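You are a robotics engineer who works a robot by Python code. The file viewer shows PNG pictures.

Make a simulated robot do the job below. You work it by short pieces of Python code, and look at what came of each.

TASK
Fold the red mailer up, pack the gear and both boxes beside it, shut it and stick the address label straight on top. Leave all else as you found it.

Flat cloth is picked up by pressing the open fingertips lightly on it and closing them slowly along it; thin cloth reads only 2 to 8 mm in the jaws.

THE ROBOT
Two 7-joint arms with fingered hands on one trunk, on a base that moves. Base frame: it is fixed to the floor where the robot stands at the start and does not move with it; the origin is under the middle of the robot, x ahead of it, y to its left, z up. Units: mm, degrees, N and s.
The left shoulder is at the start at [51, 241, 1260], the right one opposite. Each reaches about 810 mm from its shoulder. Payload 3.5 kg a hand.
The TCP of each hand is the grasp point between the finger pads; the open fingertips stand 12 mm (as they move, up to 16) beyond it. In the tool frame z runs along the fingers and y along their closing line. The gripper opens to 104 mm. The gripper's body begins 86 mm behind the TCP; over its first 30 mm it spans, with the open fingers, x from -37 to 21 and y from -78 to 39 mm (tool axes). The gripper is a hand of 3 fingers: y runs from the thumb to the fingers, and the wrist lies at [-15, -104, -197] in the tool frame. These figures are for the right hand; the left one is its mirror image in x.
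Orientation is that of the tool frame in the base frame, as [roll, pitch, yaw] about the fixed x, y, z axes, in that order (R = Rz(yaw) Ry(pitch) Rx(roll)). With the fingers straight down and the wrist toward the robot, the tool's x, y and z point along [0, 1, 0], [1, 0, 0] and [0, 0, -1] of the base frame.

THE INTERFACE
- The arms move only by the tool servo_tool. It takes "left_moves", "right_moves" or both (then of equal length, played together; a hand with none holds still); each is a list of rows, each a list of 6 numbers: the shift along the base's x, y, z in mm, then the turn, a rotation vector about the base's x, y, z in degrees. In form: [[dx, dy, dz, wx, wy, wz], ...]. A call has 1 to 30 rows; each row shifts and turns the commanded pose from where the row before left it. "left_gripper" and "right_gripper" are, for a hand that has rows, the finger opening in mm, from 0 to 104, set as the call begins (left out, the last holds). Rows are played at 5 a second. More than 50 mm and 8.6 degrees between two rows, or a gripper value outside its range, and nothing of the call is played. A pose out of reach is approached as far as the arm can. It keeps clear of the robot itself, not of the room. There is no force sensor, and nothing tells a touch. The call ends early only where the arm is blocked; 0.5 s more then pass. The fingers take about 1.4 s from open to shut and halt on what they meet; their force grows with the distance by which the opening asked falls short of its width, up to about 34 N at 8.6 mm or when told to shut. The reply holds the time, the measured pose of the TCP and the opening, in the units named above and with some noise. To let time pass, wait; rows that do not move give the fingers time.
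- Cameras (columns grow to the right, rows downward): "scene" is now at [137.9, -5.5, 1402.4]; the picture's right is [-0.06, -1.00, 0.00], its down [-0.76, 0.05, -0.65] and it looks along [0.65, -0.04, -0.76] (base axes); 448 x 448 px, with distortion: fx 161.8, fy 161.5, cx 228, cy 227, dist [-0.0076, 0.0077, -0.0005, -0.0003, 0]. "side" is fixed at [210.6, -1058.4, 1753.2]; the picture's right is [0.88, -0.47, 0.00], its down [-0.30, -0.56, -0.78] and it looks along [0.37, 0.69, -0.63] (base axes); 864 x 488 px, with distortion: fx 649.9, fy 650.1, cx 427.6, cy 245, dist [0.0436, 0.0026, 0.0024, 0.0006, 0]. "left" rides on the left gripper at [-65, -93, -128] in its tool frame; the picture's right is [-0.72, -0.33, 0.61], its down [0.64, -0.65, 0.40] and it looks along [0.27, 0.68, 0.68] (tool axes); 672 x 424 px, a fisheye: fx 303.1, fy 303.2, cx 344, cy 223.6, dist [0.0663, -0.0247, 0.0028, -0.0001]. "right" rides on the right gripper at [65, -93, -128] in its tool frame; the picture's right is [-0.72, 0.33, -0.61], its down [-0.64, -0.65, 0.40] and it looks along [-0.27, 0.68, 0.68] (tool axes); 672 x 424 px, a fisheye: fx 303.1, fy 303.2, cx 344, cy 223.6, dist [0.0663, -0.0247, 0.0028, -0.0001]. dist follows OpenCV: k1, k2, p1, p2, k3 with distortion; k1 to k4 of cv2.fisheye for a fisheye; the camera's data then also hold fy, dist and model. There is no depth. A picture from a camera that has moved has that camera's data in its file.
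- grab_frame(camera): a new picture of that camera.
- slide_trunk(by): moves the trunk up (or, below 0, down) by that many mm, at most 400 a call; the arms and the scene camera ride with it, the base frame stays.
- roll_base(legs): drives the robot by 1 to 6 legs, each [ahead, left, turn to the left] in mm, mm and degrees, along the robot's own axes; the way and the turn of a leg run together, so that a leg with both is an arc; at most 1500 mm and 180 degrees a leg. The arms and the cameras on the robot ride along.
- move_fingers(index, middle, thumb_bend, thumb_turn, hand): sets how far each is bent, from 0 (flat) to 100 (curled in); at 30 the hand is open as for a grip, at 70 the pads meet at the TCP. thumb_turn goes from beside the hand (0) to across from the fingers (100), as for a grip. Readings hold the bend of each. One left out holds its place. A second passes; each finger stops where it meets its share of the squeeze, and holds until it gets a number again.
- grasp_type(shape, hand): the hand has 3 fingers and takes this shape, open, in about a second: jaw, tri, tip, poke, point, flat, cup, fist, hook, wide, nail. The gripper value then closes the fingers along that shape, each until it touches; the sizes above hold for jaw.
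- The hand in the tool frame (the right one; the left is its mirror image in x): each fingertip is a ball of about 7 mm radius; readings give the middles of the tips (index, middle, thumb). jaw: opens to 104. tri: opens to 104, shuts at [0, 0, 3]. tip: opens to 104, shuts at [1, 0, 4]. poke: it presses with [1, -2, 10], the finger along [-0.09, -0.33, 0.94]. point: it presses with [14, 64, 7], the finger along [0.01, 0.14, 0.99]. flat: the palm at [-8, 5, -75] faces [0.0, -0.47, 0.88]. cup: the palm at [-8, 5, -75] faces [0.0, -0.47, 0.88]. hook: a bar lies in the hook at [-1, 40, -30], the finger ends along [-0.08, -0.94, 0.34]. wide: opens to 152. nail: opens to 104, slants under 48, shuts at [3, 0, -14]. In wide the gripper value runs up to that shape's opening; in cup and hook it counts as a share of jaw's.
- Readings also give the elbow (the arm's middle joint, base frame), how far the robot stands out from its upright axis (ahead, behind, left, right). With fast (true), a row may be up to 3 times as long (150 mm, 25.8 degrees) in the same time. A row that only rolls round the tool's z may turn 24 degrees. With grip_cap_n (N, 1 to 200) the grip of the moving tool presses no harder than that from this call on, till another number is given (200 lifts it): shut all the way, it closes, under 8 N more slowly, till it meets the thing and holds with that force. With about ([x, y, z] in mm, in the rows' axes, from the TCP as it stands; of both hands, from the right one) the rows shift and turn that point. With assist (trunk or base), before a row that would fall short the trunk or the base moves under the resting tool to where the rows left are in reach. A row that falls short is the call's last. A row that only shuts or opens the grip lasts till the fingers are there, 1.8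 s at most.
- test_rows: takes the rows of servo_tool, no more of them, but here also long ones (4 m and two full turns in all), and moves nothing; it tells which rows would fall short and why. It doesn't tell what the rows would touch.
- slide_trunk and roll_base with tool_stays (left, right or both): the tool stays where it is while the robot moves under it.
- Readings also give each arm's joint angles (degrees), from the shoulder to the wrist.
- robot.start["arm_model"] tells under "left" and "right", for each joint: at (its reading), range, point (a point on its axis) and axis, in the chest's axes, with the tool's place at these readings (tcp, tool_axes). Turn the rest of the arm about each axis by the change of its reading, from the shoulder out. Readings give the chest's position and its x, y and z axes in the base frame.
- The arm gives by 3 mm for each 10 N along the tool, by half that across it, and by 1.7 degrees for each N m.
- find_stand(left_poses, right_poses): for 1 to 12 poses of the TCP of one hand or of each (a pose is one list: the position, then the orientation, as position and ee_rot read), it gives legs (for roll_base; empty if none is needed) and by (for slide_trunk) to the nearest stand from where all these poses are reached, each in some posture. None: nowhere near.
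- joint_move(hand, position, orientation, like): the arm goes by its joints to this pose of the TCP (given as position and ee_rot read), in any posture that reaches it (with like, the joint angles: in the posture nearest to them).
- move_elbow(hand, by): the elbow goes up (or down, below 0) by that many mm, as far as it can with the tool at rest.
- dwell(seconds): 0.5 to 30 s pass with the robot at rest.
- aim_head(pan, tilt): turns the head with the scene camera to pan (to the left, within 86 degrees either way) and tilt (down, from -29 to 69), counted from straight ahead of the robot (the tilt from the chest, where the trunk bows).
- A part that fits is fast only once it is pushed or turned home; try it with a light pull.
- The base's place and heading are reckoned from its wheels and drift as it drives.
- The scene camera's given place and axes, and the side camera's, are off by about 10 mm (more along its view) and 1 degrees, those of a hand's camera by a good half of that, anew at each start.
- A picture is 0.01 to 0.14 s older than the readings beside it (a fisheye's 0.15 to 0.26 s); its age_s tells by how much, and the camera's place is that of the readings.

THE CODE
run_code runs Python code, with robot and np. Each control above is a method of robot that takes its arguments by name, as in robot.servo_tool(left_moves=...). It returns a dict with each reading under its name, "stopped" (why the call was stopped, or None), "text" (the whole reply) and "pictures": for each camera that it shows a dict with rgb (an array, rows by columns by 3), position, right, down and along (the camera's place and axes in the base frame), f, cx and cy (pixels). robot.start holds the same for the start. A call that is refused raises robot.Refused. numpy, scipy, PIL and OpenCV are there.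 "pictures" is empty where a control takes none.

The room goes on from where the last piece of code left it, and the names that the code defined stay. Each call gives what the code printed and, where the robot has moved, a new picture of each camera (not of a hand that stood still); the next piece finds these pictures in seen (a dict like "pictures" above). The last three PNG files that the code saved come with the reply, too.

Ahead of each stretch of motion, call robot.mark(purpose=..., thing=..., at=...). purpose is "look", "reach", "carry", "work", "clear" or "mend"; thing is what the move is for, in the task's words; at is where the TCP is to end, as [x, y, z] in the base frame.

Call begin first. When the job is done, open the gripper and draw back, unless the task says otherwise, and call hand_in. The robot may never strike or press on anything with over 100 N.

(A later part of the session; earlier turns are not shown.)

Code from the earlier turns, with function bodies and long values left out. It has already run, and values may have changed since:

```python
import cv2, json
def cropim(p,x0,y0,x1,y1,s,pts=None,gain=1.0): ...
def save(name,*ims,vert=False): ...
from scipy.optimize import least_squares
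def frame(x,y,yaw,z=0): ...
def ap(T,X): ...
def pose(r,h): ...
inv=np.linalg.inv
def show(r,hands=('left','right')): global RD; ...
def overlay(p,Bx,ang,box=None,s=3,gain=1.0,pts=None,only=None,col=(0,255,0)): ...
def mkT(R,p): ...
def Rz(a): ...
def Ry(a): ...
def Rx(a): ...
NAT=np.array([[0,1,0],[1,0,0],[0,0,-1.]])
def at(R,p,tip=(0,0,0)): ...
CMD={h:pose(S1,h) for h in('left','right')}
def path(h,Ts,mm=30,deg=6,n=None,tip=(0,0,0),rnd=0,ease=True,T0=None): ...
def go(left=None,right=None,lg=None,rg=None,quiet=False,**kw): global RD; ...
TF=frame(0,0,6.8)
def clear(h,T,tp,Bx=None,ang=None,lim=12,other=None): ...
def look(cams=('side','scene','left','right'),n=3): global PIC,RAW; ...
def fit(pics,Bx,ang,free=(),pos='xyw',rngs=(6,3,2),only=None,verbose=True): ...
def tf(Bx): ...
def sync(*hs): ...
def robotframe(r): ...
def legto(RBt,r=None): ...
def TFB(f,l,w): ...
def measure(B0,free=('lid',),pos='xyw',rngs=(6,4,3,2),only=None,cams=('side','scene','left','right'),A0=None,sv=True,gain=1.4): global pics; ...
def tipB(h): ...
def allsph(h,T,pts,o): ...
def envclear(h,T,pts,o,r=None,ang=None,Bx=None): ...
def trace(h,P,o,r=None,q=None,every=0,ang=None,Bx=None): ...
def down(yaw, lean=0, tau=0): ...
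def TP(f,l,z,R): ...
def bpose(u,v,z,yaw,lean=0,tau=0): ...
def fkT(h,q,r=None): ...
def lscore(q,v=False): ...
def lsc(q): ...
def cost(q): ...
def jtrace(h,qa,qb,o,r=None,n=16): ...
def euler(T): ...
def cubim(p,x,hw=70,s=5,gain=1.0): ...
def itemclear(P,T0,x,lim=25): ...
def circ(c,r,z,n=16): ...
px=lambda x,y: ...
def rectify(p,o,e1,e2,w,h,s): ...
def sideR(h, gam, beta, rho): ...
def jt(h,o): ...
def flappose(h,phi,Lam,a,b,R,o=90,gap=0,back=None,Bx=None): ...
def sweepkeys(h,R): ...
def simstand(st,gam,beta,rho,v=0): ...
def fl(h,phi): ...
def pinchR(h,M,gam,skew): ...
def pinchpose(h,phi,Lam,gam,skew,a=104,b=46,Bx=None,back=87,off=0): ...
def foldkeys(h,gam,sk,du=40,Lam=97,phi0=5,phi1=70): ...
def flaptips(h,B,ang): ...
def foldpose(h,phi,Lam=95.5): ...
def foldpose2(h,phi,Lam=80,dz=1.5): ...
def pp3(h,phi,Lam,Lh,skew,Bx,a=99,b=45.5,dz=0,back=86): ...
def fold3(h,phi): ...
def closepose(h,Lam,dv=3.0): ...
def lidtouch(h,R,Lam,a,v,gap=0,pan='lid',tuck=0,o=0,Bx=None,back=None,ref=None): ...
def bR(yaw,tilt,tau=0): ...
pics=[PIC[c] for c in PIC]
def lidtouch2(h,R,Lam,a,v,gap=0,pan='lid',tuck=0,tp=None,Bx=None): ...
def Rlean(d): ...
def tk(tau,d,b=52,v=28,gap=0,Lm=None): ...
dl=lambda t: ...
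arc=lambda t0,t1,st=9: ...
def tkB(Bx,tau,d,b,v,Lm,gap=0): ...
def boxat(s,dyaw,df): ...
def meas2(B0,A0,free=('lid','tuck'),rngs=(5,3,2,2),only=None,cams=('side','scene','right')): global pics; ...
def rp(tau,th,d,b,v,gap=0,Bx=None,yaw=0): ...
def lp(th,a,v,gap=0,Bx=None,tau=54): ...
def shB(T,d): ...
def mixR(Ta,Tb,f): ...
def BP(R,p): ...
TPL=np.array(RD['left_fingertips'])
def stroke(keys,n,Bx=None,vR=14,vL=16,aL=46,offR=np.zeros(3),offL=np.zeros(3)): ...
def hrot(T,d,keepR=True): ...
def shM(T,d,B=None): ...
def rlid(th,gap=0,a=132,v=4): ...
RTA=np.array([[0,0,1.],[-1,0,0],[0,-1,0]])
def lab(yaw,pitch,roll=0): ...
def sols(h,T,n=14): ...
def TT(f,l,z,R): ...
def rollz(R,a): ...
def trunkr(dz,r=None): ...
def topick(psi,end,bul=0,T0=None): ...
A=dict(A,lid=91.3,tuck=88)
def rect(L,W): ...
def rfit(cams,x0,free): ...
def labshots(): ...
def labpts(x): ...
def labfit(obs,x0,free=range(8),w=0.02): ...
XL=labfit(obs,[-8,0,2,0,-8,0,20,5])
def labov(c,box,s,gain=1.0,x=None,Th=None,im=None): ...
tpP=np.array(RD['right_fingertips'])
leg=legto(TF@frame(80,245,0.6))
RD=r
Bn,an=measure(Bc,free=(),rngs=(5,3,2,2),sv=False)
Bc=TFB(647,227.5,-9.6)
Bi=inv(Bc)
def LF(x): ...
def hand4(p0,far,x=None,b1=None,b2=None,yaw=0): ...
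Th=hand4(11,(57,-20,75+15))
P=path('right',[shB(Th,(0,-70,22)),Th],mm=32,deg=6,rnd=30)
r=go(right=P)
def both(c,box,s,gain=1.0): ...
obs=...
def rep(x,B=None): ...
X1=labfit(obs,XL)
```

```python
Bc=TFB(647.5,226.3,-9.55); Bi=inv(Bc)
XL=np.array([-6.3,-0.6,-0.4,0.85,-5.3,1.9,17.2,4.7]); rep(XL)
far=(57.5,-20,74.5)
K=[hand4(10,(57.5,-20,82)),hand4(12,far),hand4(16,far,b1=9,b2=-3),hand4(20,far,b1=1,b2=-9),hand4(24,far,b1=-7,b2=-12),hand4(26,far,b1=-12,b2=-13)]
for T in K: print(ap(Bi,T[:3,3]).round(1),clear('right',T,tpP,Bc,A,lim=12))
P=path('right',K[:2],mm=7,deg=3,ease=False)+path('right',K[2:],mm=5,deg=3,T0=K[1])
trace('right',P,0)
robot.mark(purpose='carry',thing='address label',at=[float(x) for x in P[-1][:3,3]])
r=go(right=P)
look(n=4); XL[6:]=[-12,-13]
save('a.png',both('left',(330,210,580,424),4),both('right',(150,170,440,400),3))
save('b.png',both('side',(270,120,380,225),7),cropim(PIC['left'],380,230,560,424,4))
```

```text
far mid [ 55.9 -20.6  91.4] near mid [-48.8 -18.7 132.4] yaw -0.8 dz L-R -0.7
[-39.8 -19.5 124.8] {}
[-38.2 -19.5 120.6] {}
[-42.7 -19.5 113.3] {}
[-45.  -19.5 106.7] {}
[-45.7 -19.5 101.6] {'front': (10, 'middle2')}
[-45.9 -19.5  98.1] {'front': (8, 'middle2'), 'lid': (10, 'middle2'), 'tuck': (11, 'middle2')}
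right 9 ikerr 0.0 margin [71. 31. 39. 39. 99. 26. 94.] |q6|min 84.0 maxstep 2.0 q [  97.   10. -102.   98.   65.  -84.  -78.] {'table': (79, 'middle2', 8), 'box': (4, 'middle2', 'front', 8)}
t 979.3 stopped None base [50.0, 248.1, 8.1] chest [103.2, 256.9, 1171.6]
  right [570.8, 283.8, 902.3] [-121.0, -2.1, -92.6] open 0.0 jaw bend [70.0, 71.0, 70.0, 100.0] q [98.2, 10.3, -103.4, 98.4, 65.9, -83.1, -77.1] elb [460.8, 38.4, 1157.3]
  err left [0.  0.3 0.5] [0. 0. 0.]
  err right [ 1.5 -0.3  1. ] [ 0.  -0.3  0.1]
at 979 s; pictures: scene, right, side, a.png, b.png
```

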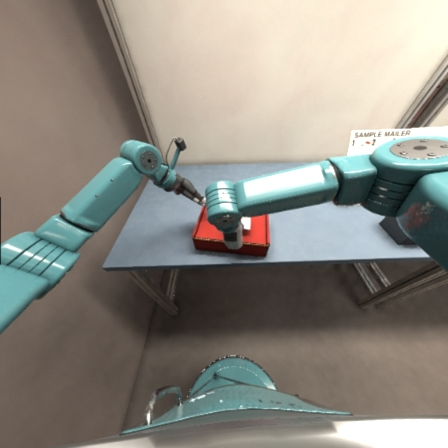

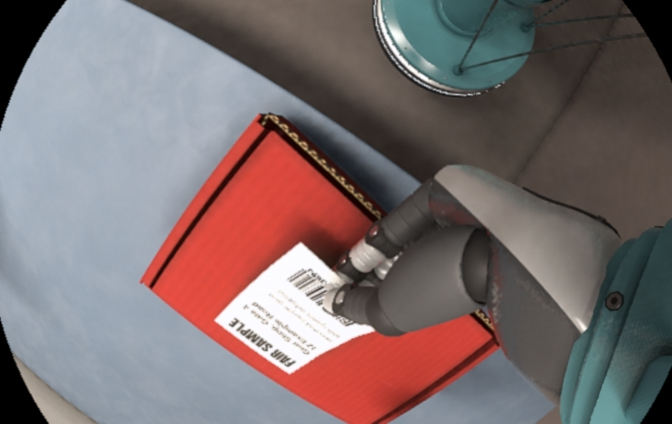

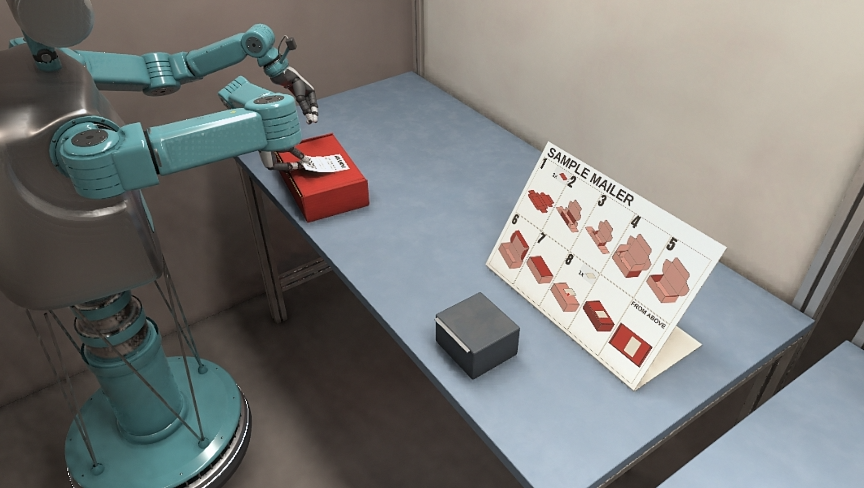

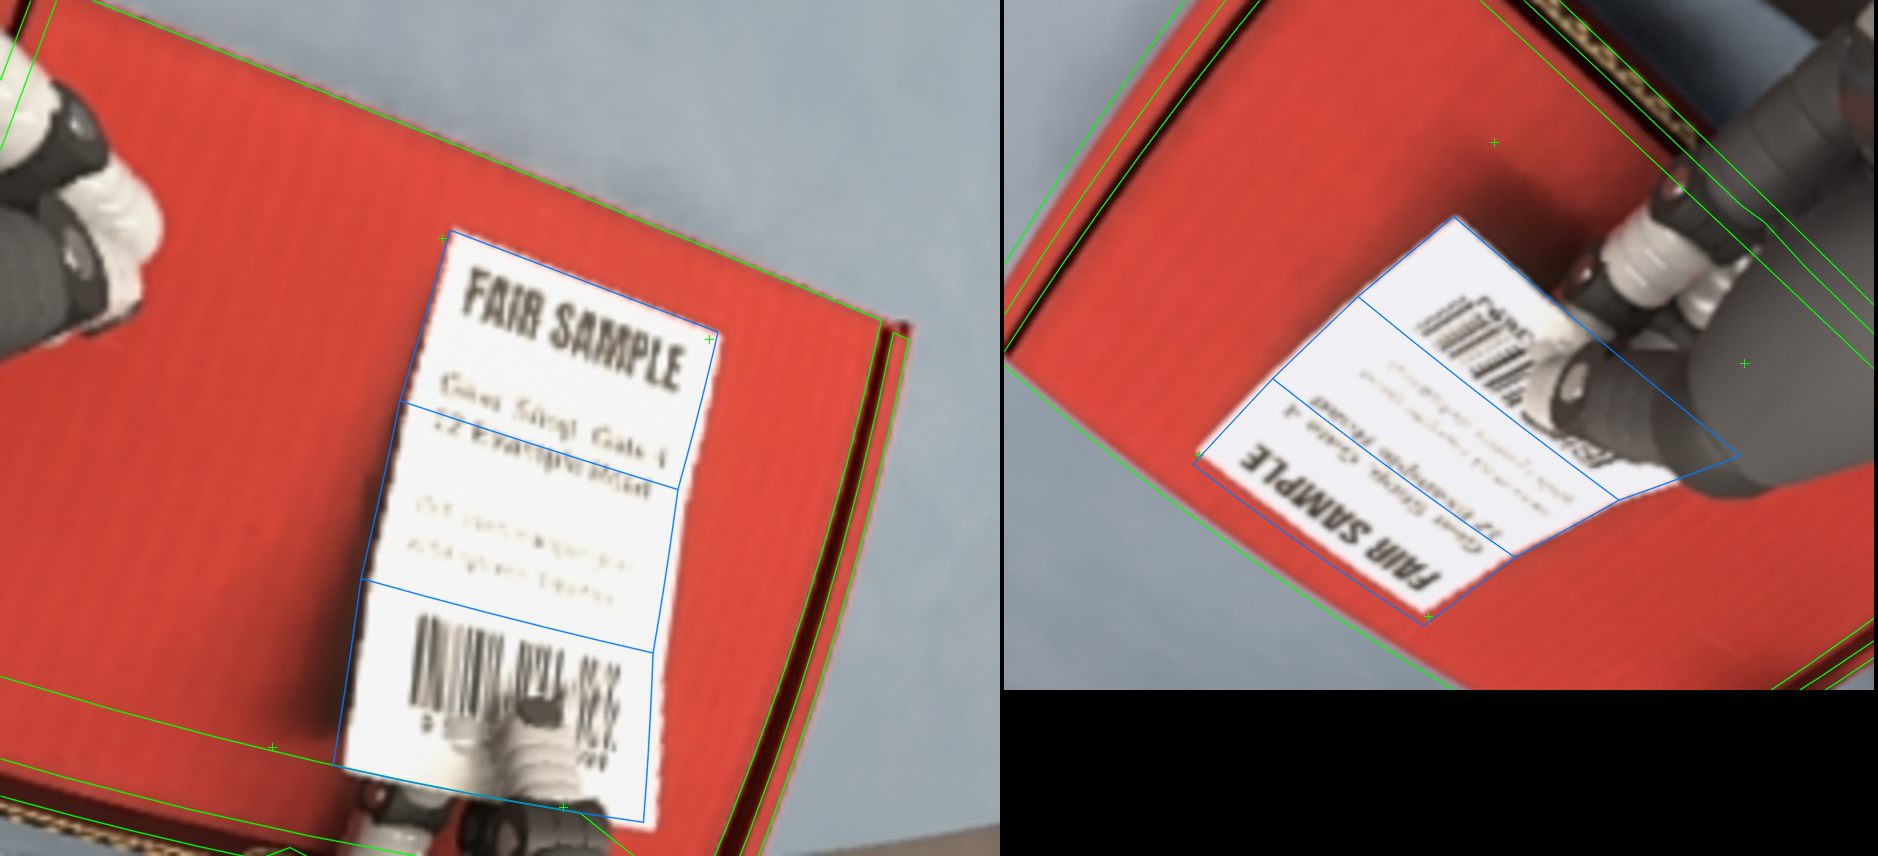

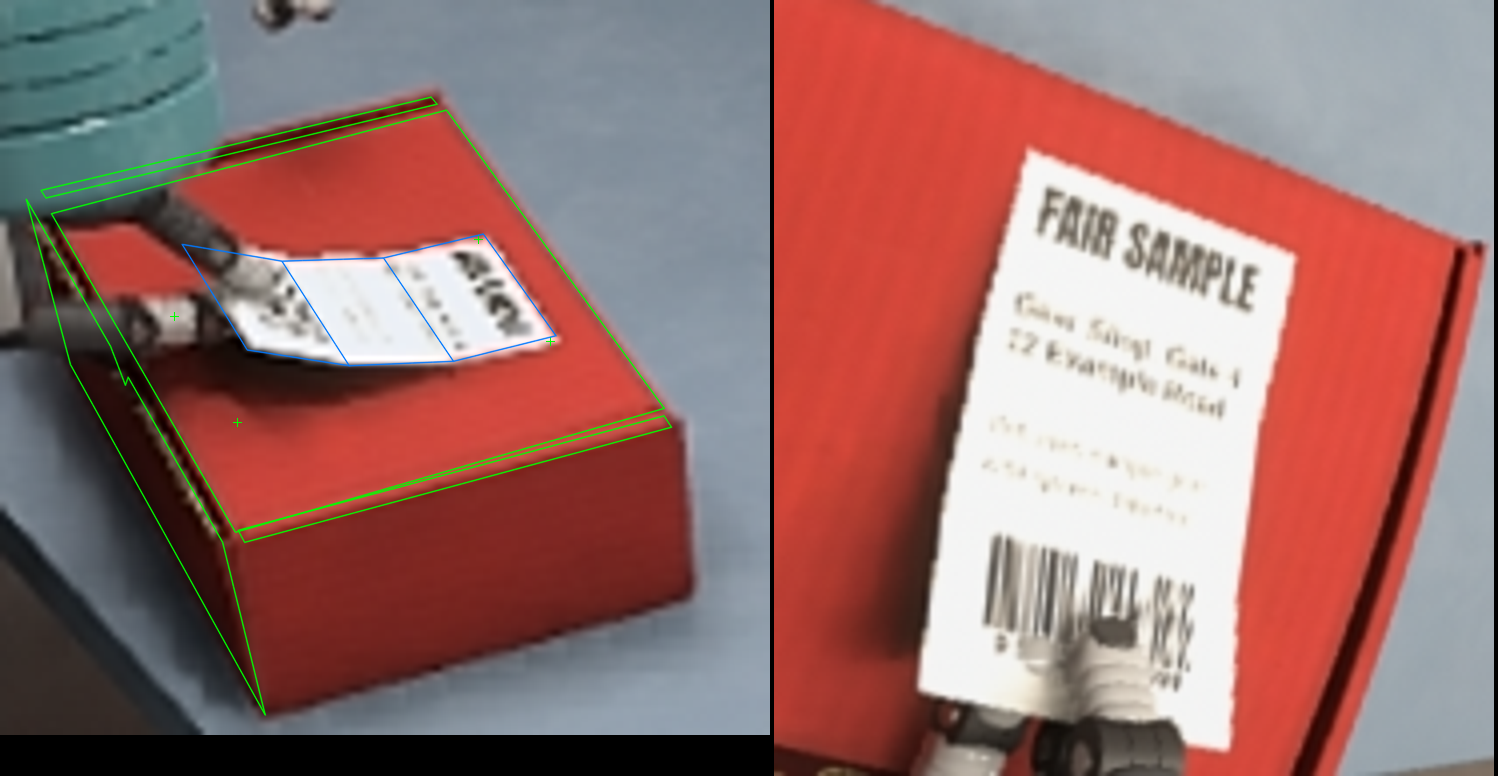

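```python
def topview(c,z=75,s=4,B=None):
    B=Bc if B is None else B
    return rectify(PIC[c],ap(B,np.array([95,140,z],float)),-B[:3,1],-B[:3,0],280,190,s)
def edgeline(im,s,kind,pos,rng_,half=6,ch=1):
    # kind 'u': edge along v near u=pos ; 'v': edge along u near v=pos ; returns value at the middle and yaw
    g=cv2.GaussianBlur(im[...,ch].astype(np.float32),(0,0),s*.5); pts=[]
    for t in np.arange(rng_[0],rng_[1],1.):
        if kind=='u':
            col=int((140-t)*s); a=int((95-pos-half)*s); pr=g[a:a+2*half*s,col]
        else:
            row=int((95-t)*s); a=int((140-pos-half)*s); pr=g[row,a:a+2*half*s]
        d=np.abs(np.gradient(pr)); k=d.argmax(); w=d[max(k-3,0):k+4]; kk=(w*np.arange(max(k-3,0),max(k-3,0)+len(w))).sum()/w.sum()
        pts.append((t,(95 if kind=='u' else 140)-(a+kk)/s))
    pts=np.array(pts); so=least_squares(lambda p:p[0]+p[1]*(pts[:,0]-np.mean(rng_))-pts[:,1],[np.median(pts[:,1]),0],loss='cauchy',f_scale=.3); 
    return round(so.x[0],1),round(np.degrees(so.x[1])*(-1 if kind=='u' else 1),2)
ims=[]
for c in ('left','right','side'):
    im=topview(c); ims.append(im)
    print(c,'lid back',edgeline(im,4,'u',79,(-100,60)),'label far',edgeline(im,4,'u',57,(-54,14)),'label L',edgeline(im,4,'v',18,(22,54)),'label R',edgeline(im,4,'v',-58,(22,54)),'lid R',edgeline(im,4,'v',-113,(-10,70),half=3,ch=0))
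save('a.png',ims[0][:,200:],ims[1][:,200:])
```

```text
left lid back (np.float64(77.7), np.float64(-0.01)) label far (np.float64(59.4), np.float64(-0.58)) label L (np.float64(15.7), np.float64(1.63)) label R (np.float64(-62.0), np.float64(3.11)) lid R (np.float64(-111.9), np.float64(-1.48))
right lid back (np.float64(73.6), np.float64(0.05)) label far (np.float64(56.1), np.float64(-0.57)) label L (np.float64(16.9), np.float64(-4.01)) label R (np.float64(-59.3), np.float64(-0.95)) lid R (np.float64(-111.5), np.float64(0.01))
side lid back (np.float64(77.8), np.float64(-0.1)) label far (np.float64(59.8), np.float64(-1.12)) label L (np.float64(19.5), np.float64(-10.29)) label R (np.float64(-59.0), np.float64(-10.17)) lid R (np.float64(-112.5), np.float64(-0.65))
at 979 s; pictures: a.png
```

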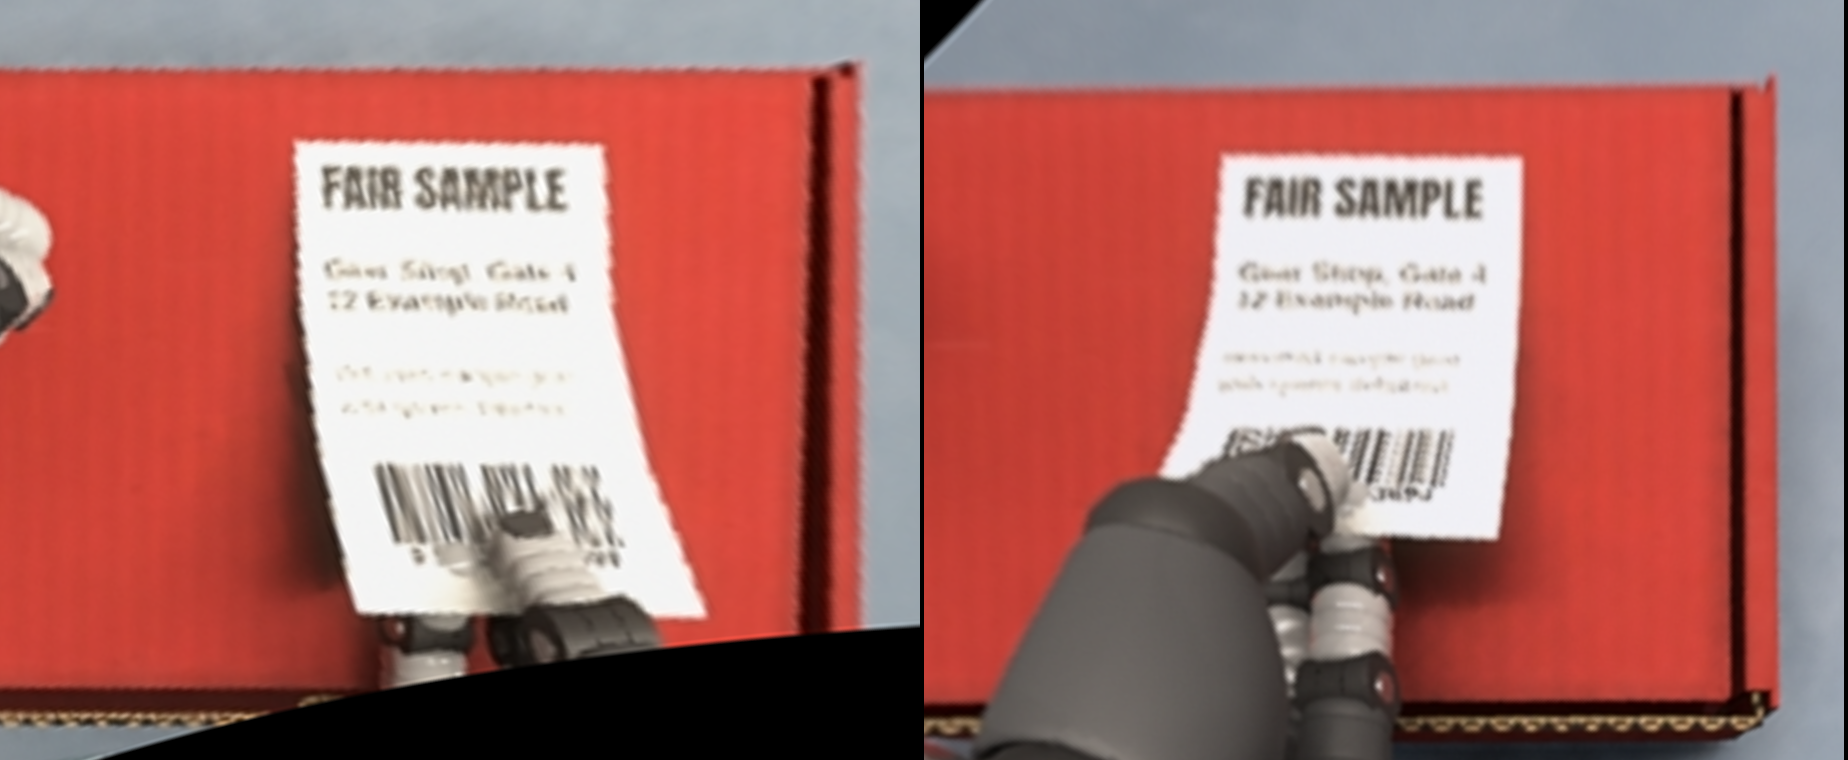

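```python
TPL=np.array(RD['left_fingertips']); RLp=Bc[:3,:3]@Rx(-36)@Rz(50)@NAT
def lpress(u,v,gap):
    T=at(RLp,ap(Bc,np.array([u,v,100.])),TPL[1]); z=ap(Bi@T,TPL)[:,2].min(); zl=75-(78-u)*0.023
    return shB(T,(0,0,zl+7+gap-z))
print(ap(Bi@lpress(42,-21,0),TPL).round(1))
P=path('left',[lpress(42,-8,26),lpress(42,-21,7)],mm=28,deg=6,rnd=14)+[lpress(42,-21,g) for g in (2,-2,-4.5)]
trace('left',P,0); print([clear('left',T,TPL,Bc,A,lim=5) for T in P[-4:]],[clear('left',T,TPL,None,None,lim=300,other=(pose(RD,'right'),tpP))['hand'] for T in P[-5:]])
robot.mark(purpose='work',thing='address label',at=[float(x) for x in P[-1][:3,3]])
r=go(left=P)
look(n=3); print(tipB('left'))
save('a.png',cropim(PIC['left'],230,170,520,424,3),cropim(PIC['right'],150,170,440,424,3))
save('b.png',cropim(PIC['side'],270,110,380,225,7),topview('right')[:,200:])
```

```text
[[ 55.  -28.6  83.9]
 [ 42.  -21.   81.2]
 [ 47.5 -26.8  84.8]]
left 10 ikerr 0.0 margin [ 94.  22.  85.  58. 106.  32.  74.] |q6|min 79.0 maxstep 5.0 q [ 74.  -1. -62.  60.  44. -79.  98.] {'table': (66, 'middle3', 9), 'box': (-8, 'middle3', 'lid', 9)}
[{}, {'lid': (3, 'middle3')}, {'lid': (-1, 'middle3')}, {'lid': (-4, 'middle3')}] [(12, 'wrist/wrist'), (9, 'wrist/wrist'), (9, 'wrist/wrist'), (9, 'wrist/wrist'), (9, 'wrist/wrist')]
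t 981.5 stopped None base [50.0, 248.1, 8.1] chest [102.7, 256.9, 1171.8]
  left [662.9, 275.0, 888.5] [-150.9, 22.2, 142.8] open 0.0 jaw bend [70.0, 73.0, 71.0, 100.0] q [74.0, -1.0, -60.2, 60.2, 42.8, -79.4, 96.6] elb [368.8, 507.2, 1054.1]
  err left [-0.8  0.3  3.7] [-0.  -0.  -0.3]
  err right [ 1.5 -0.4  1.3] [ 0.  -0.3 -0. ]
[[ 54.2 -28.3  83. ]
 [ 40.4 -21.   81.3]
 [ 46.7 -26.5  84. ]]
at 981 s; pictures: scene, left, side, a.png, b.png
```

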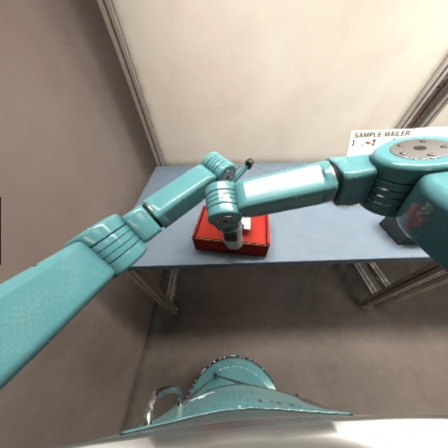

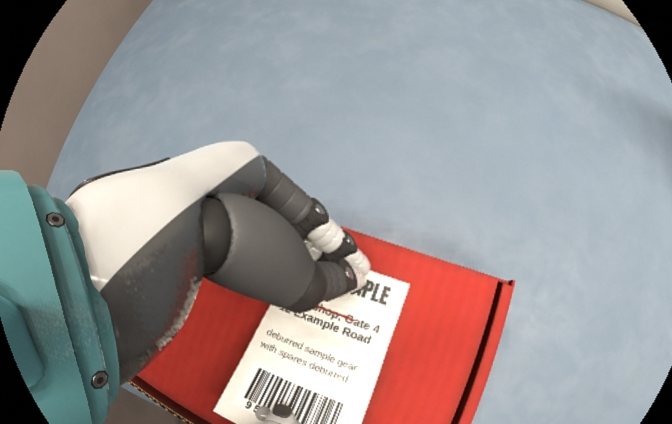

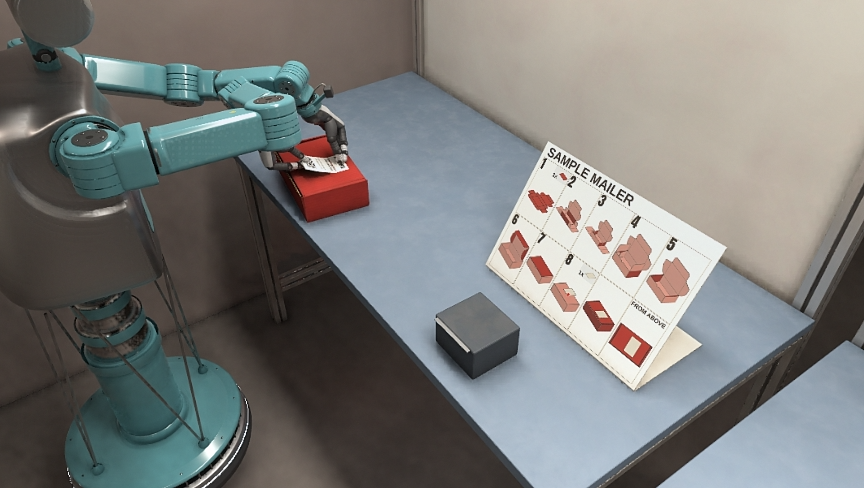

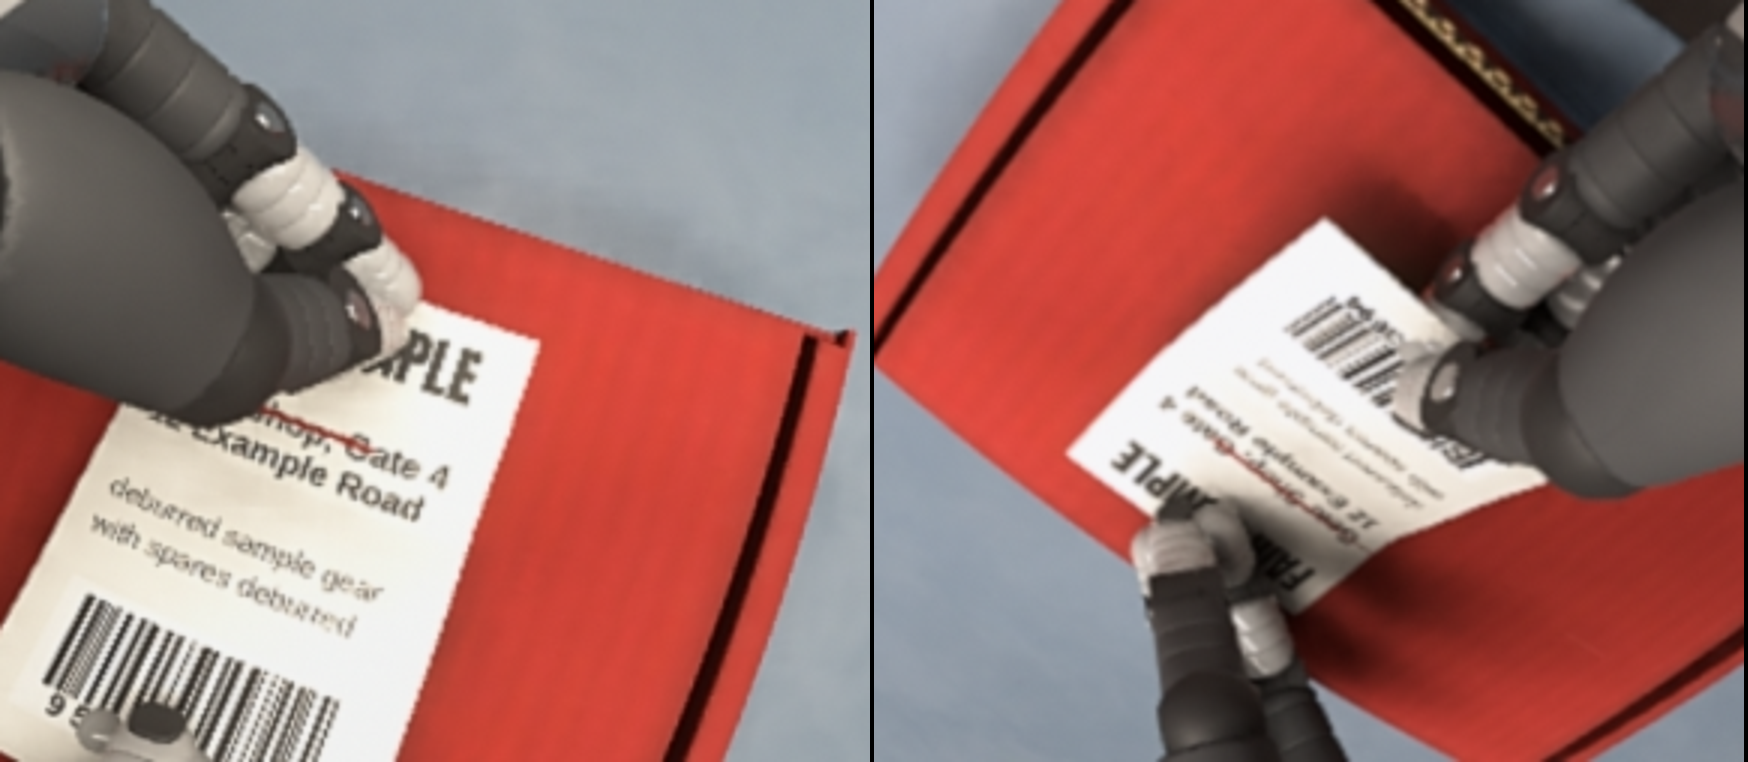

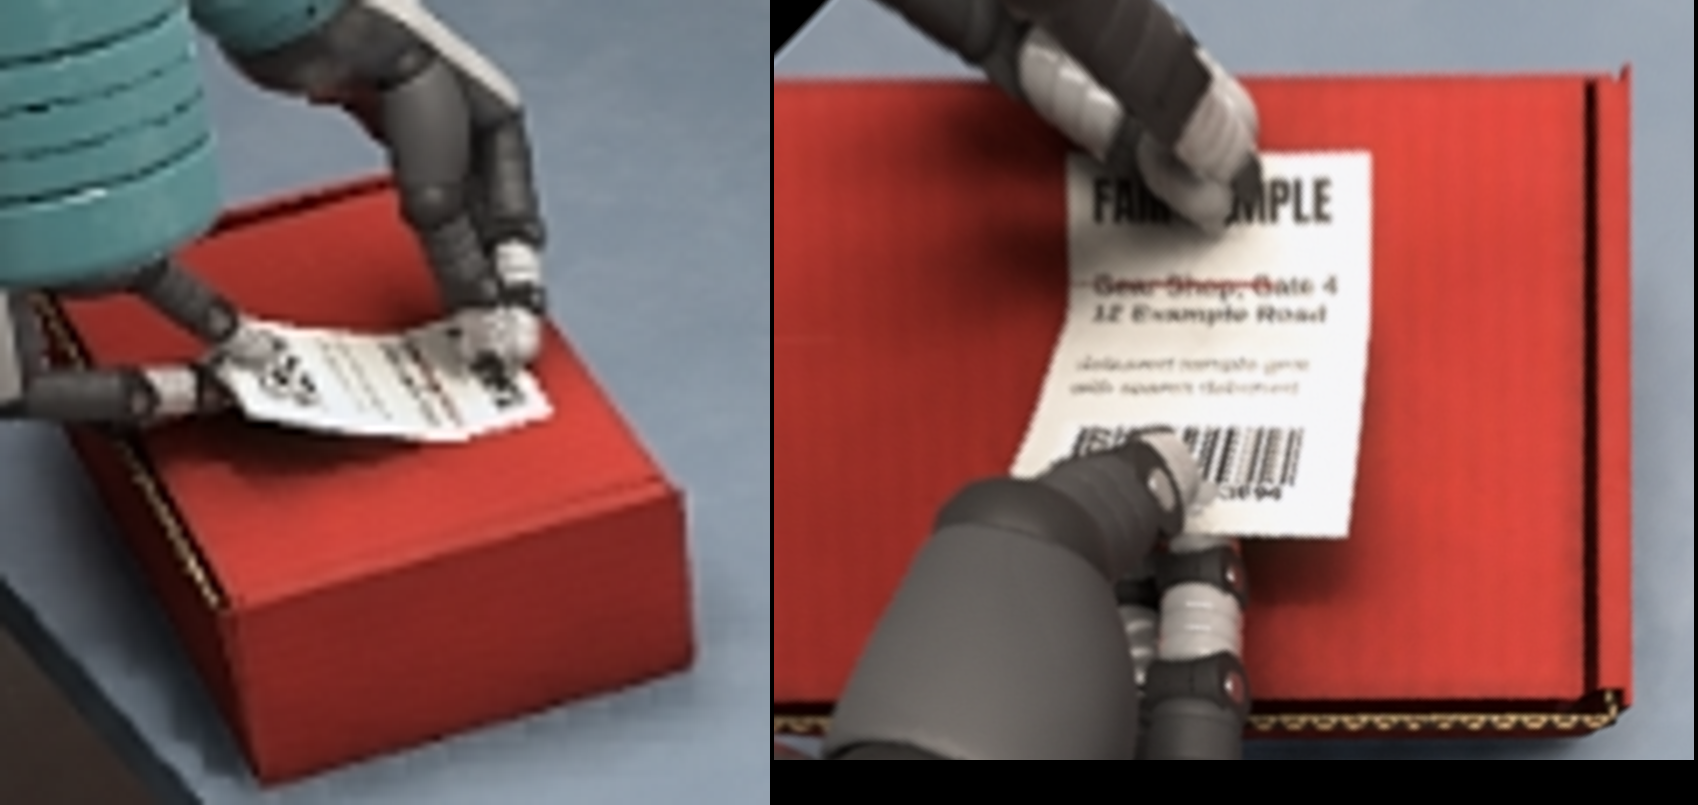

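```python
def sq(cs=('left','right','side'),ur=(22,54)):
    for c in cs:
        im=topview(c); print(c,'back',*edgeline(im,4,'u',77,(-100,-50)),'far',*edgeline(im,4,'u',57,(-56,-42)),'L',*edgeline(im,4,'v',17,ur),'R',*edgeline(im,4,'v',-60,ur))
sq()
P=[lpress(42,-21,-5.5),lpress(42,-21,-5.5),lpress(42,-21,1),lpress(42,-19,9),lpress(42,-17,13)]
robot.mark(purpose='work',thing='address label',at=[float(x) for x in P[-1][:3,3]])
r=go(left=P)
look(n=4); print(tipB('left')); sq()
save('a.png',cropim(PIC['left'],230,170,520,424,3),cropim(PIC['right'],150,170,440,424,3))
save('b.png',cropim(PIC['side'],270,110,380,225,7),topview('right')[:,200:])
```

```text
left back 78.0 0.26 far 57.7 -0.33 L 13.8 8.68 R -58.4 -0.85
right back 76.2 0.41 far 57.0 1.85 L 16.6 1.4 R -59.2 -0.43
side back 77.8 -0.15 far 57.9 -1.44 L 14.7 5.04 R -61.8 -1.28
t 982.9 stopped None base [50.0, 248.1, 8.1] chest [103.2, 256.9, 1171.6]
  left [664.4, 278.6, 901.6] [-150.9, 22.2, 142.7] open 0.0 jaw bend [70.0, 72.0, 72.0, 100.0] q [75.8, -0.2, -60.8, 60.7, 44.8, -80.4, 96.9] elb [370.8, 511.1, 1064.7]
  err left [ 0.5 -0.1 -0.7] [-0.  -0.  -0.4]
  err right [ 1.5 -0.4  1.3] [ 0.  -0.3 -0. ]
[[ 55.5 -24.7  96.1]
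 [ 41.8 -16.3  93. ]
 [ 47.4 -21.1  97. ]]
left back 78.9 -0.32 far 58.2 -0.33 L 16.4 10.47 R -59.4 -0.93
right back 76.2 0.5 far 56.8 -0.22 L 16.4 1.42 R -59.4 -0.69
side back 77.7 -0.15 far 57.9 -1.46 L 14.8 5.85 R -61.7 -1.51
at 983 s; pictures: scene, left, side, a.png, b.png
```

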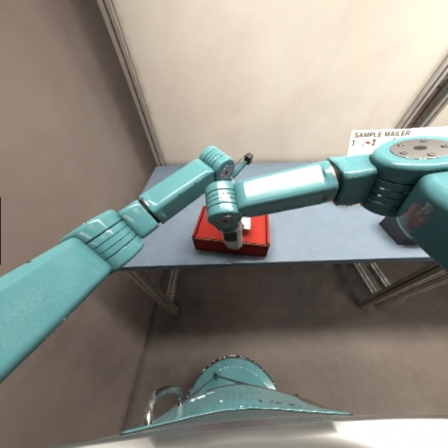

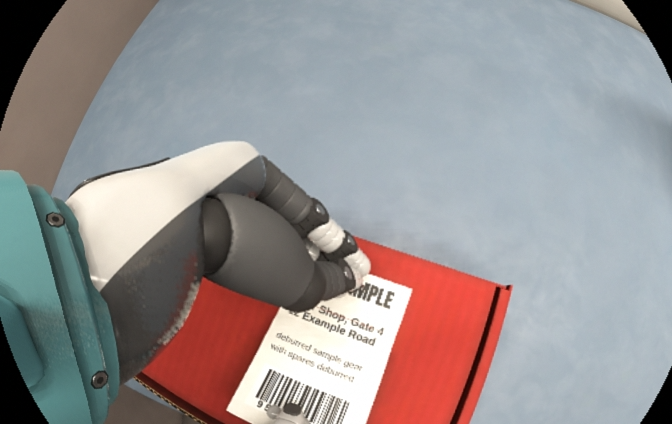

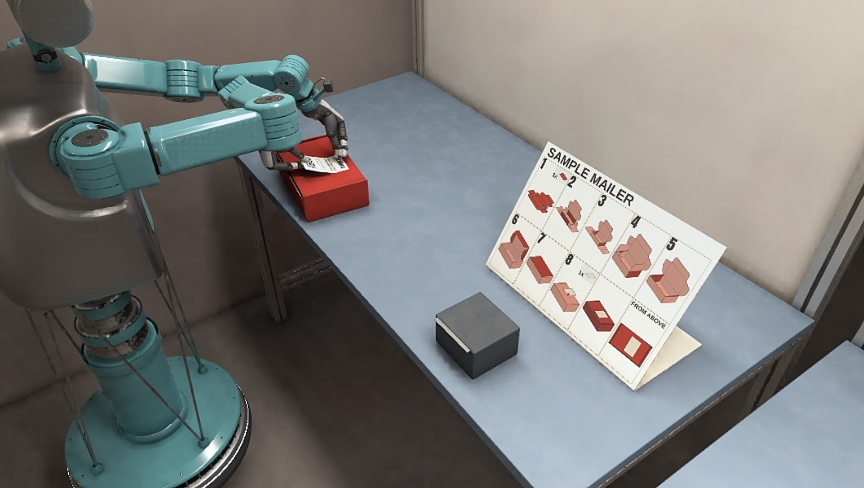

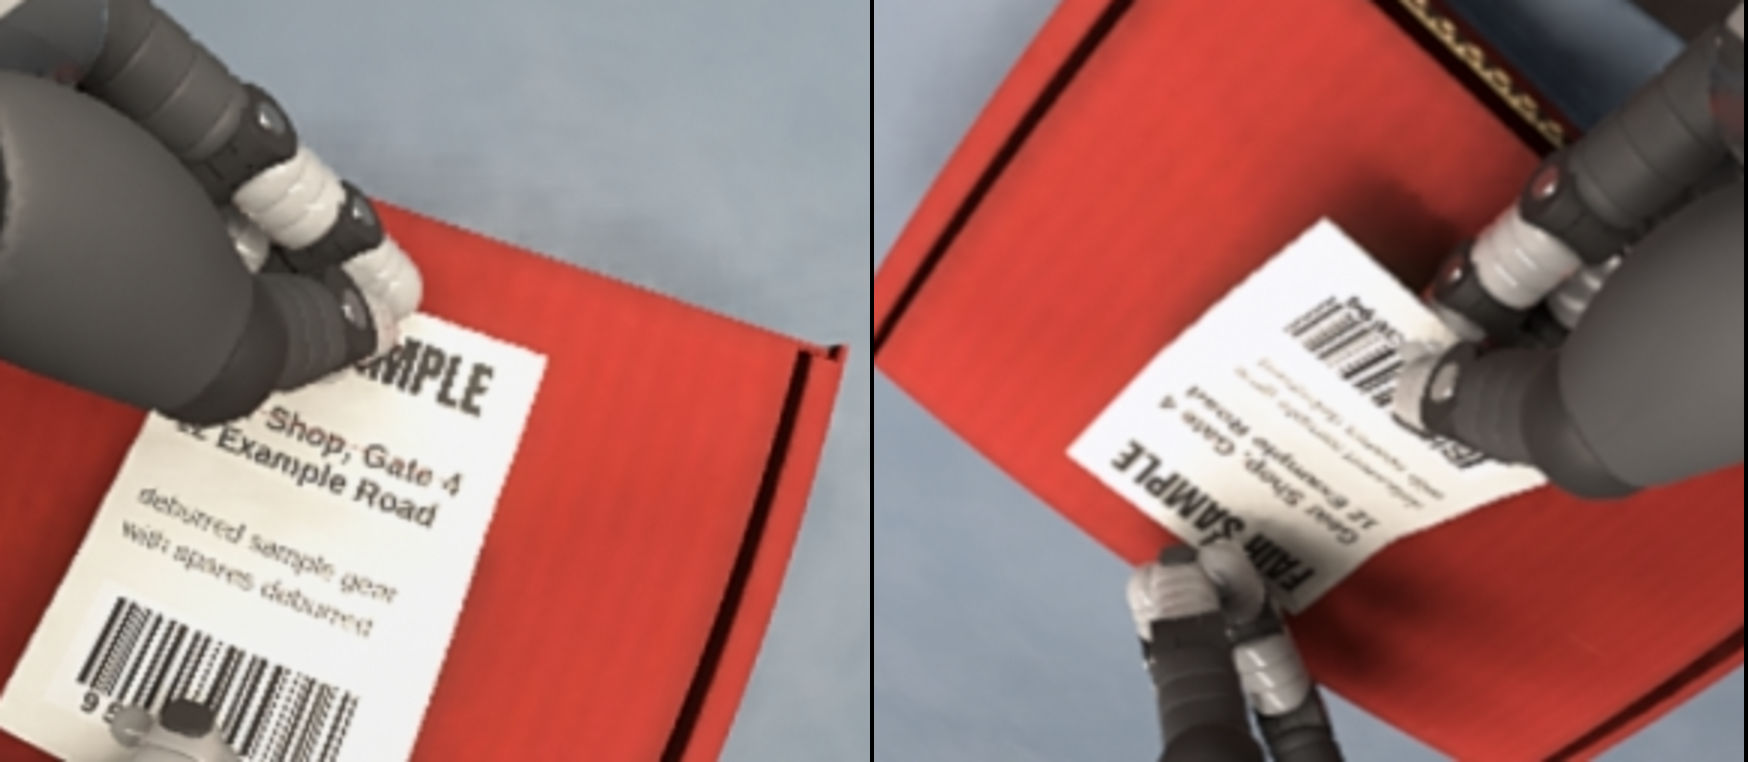

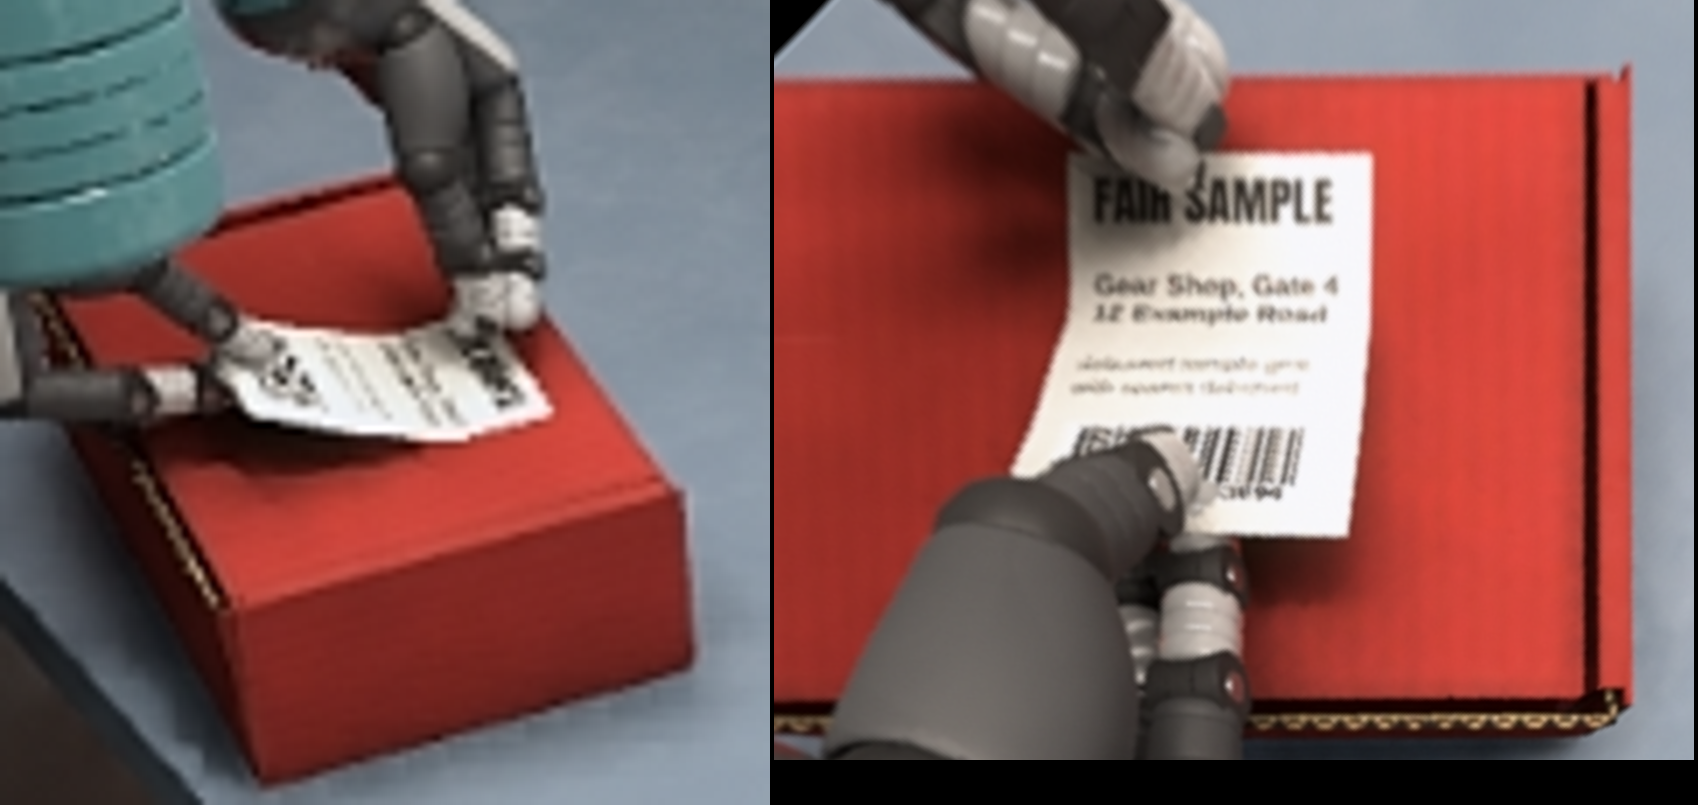

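```python
T0=CMD['right']
Pa=[shB(T0,(0,0,2)),shB(T0,(0,0,3.5))]
Pb=path('right',[shB(T0,(-30,0,3.5)),shB(T0,(-62,-30,14))],mm=13,rnd=8,T0=Pa[-1])
print([clear('right',T,jt('right',8),Bc,A,lim=5) for T in Pa+Pb]); trace('right',Pa+Pb,8)
robot.mark(purpose='clear',thing='address label',at=[float(x) for x in Pb[-1][:3,3]])
r=go(right=Pa+Pb,rg=8)
look(n=4); sq(('left','right'),(-50,50))
save('a.png',cropim(PIC['left'],200,170,520,424,2.8),cropim(PIC['right'],150,170,440,424,3))
save('b.png',cropim(PIC['side'],270,110,380,225,7),topview('right')[:,200:])
```

```text
[{'front': (3, 'middle2'), 'lid': (4, 'middle2')}, {'front': (4, 'middle2')}, {'front': (4, 'middle2')}, {'front': (3, 'middle2')}, {}, {}, {}, {}, {}]
right 9 ikerr 0.0 margin [70. 33. 44. 28. 98. 26. 95.] |q6|min 83.0 maxstep 3.0 q [ 100.   14. -103.  116.   66.  -89.  -65.] {'table': (77, 'middle2', 0), 'box': (3, 'middle2', 'front', 0)}
t 985.2 stopped None base [50.0, 248.1, 8.1] chest [103.3, 256.9, 1171.6]
  right [505.5, 258.5, 917.5] [-121.2, -2.1, -92.7] open 6.3 jaw bend [67.0, 67.0, 68.0, 100.0] q [99.6, 14.0, -102.6, 115.7, 65.7, -89.5, -65.2] elb [458.2, 18.3, 1167.2]
  err left [1.4 0.6 0.8] [-0.1  0.1 -0.3]
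  err right [-0.5  1.4  2.2] [ 0.  -0.1 -0.1]
code405:12: RuntimeWarning: invalid value encountered in scalar divide
  d=np.abs(np.gradient(pr)); k=d.argmax(); w=d[max(k-3,0):k+4]; kk=(w*np.arange(max(k-3,0),max(k-3,0)+len(w))).sum()/w.sum()
Traceback (most recent call last):
  File "code408", line 7, in <module>
    look(n=4); sq(('left','right'),(-50,50))
               ~~^^^^^^^^^^^^^^^^^^^^^^^^^^^
  File "code407", line 3, in sq
    im=topview(c); print(c,'back',*edgeline(im,4,'u',77,(-100,-50)),'far',*edgeline(im,4,'u',57,(-56,-42)),'L',*edgeline(im,4,'v',17,ur),'R',*edgeline(im,4,'v',-60,ur))
                                                                                                                                              ~~~~~~~~^^^^^^^^^^^^^^^^^
  File "code405", line 14, in edgeline
    pts=np.array(pts); so=least_squares(lambda p:p[0]+p[1]*(pts[:,0]-np.mean(rng_))-pts[:,1],[np.median(pts[:,1]),0],loss='cauchy',f_scale=.3);
                          ~~~~~~~~~~~~~^^^^^^^^^^^^^^^^^^^^^^^^^^^^^^^^^^^^^^^^^^^^^^^^^^^^^^^^^^^^^^^^^^^^^^^^^^^^^^^^^^^^^^^^^^^^^^^^^^^^^^^
ValueError: Initial guess is outside of provided bounds
at 996 s; pictures: scene, right, side
```

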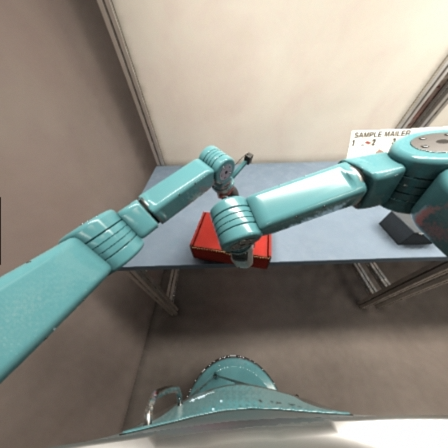

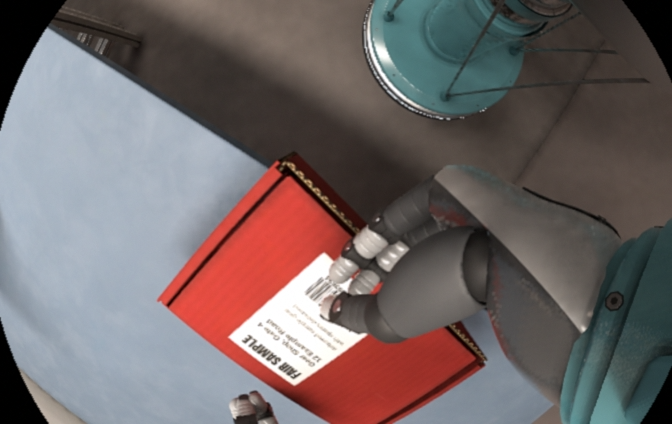

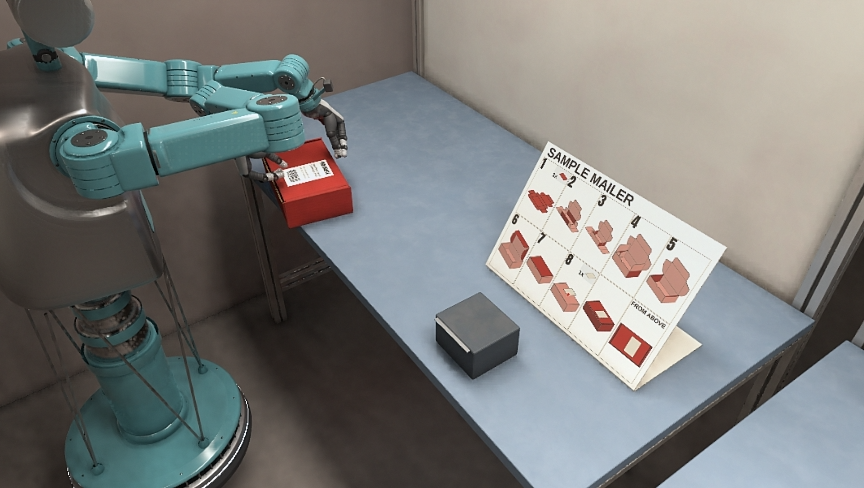

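```python
Bn,an=measure(TFB(608,228,-9.5),free=(),rngs=(8,5,3,2),sv=False)
Bn,an=fit(pics,Bn,A,free=(),pos='xyw',rngs=(3,2,1.5)); print(tf(Bn))
print(ap(inv(TF)@Bn,[[-78,-126,0],[78,-126,0],[78,126,0],[-78,126,0]]).round(1))
save('a.png',overlay(PIC['side'],Bn,an,s=5),overlay(PIC['right'],Bn,an,box=(150,140,500,424),s=2.6))
save('b.png',topview('right',B=Bn)[:,200:],topview('left',B=Bn)[:,200:])
save('c.png',cropim(PIC['side'],255,125,365,235,8),cropim(PIC['left'],150,200,520,424,2.6))
```

```text
fit {'x': np.float64(-1.5), 'y': np.float64(-0.2), 'w': np.float64(-1.5)} sd [0.2 0.2 0.1] n [382, 316, 106, 149] med 0.95 {'back': 90, 'lid': 91.3, 'ebL': 90, 'ebR': 90, 'front': 86.5, 'efL': 90, 'efR': 90, 'outL': 90, 'topL': 86, 'inL': 94, 'outR': 90, 'topR': 86, 'inR': 94, 'dustL': 88, 'dustR': 87, 'tuck': 88}
(array([606.5, 228. , 803.2]), array([  0.  ,   0.  , -11.04]))
fit {'x': np.float64(-0.0), 'y': np.float64(0.4), 'w': np.float64(0.0)} sd [0.2 0.2 0.1] n [355, 275, 84, 148] med 0.8 {'back': 90, 'lid': 91.3, 'ebL': 90, 'ebR': 90, 'front': 86.5, 'efL': 90, 'efR': 90, 'outL': 90, 'topL': 86, 'inL': 94, 'outR': 90, 'topR': 86, 'inR': 94, 'dustL': 88, 'dustR': 87, 'tuck': 88}
(array([606.5, 228.4, 803.2]), array([  0.  ,   0.  , -11.02]))
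[[505.9 119.6 803.2]
 [659.   89.8 803.2]
 [707.2 337.2 803.2]
 [554.  367.  803.2]]
at 1005 s; pictures: a.png, b.png, c.png
```

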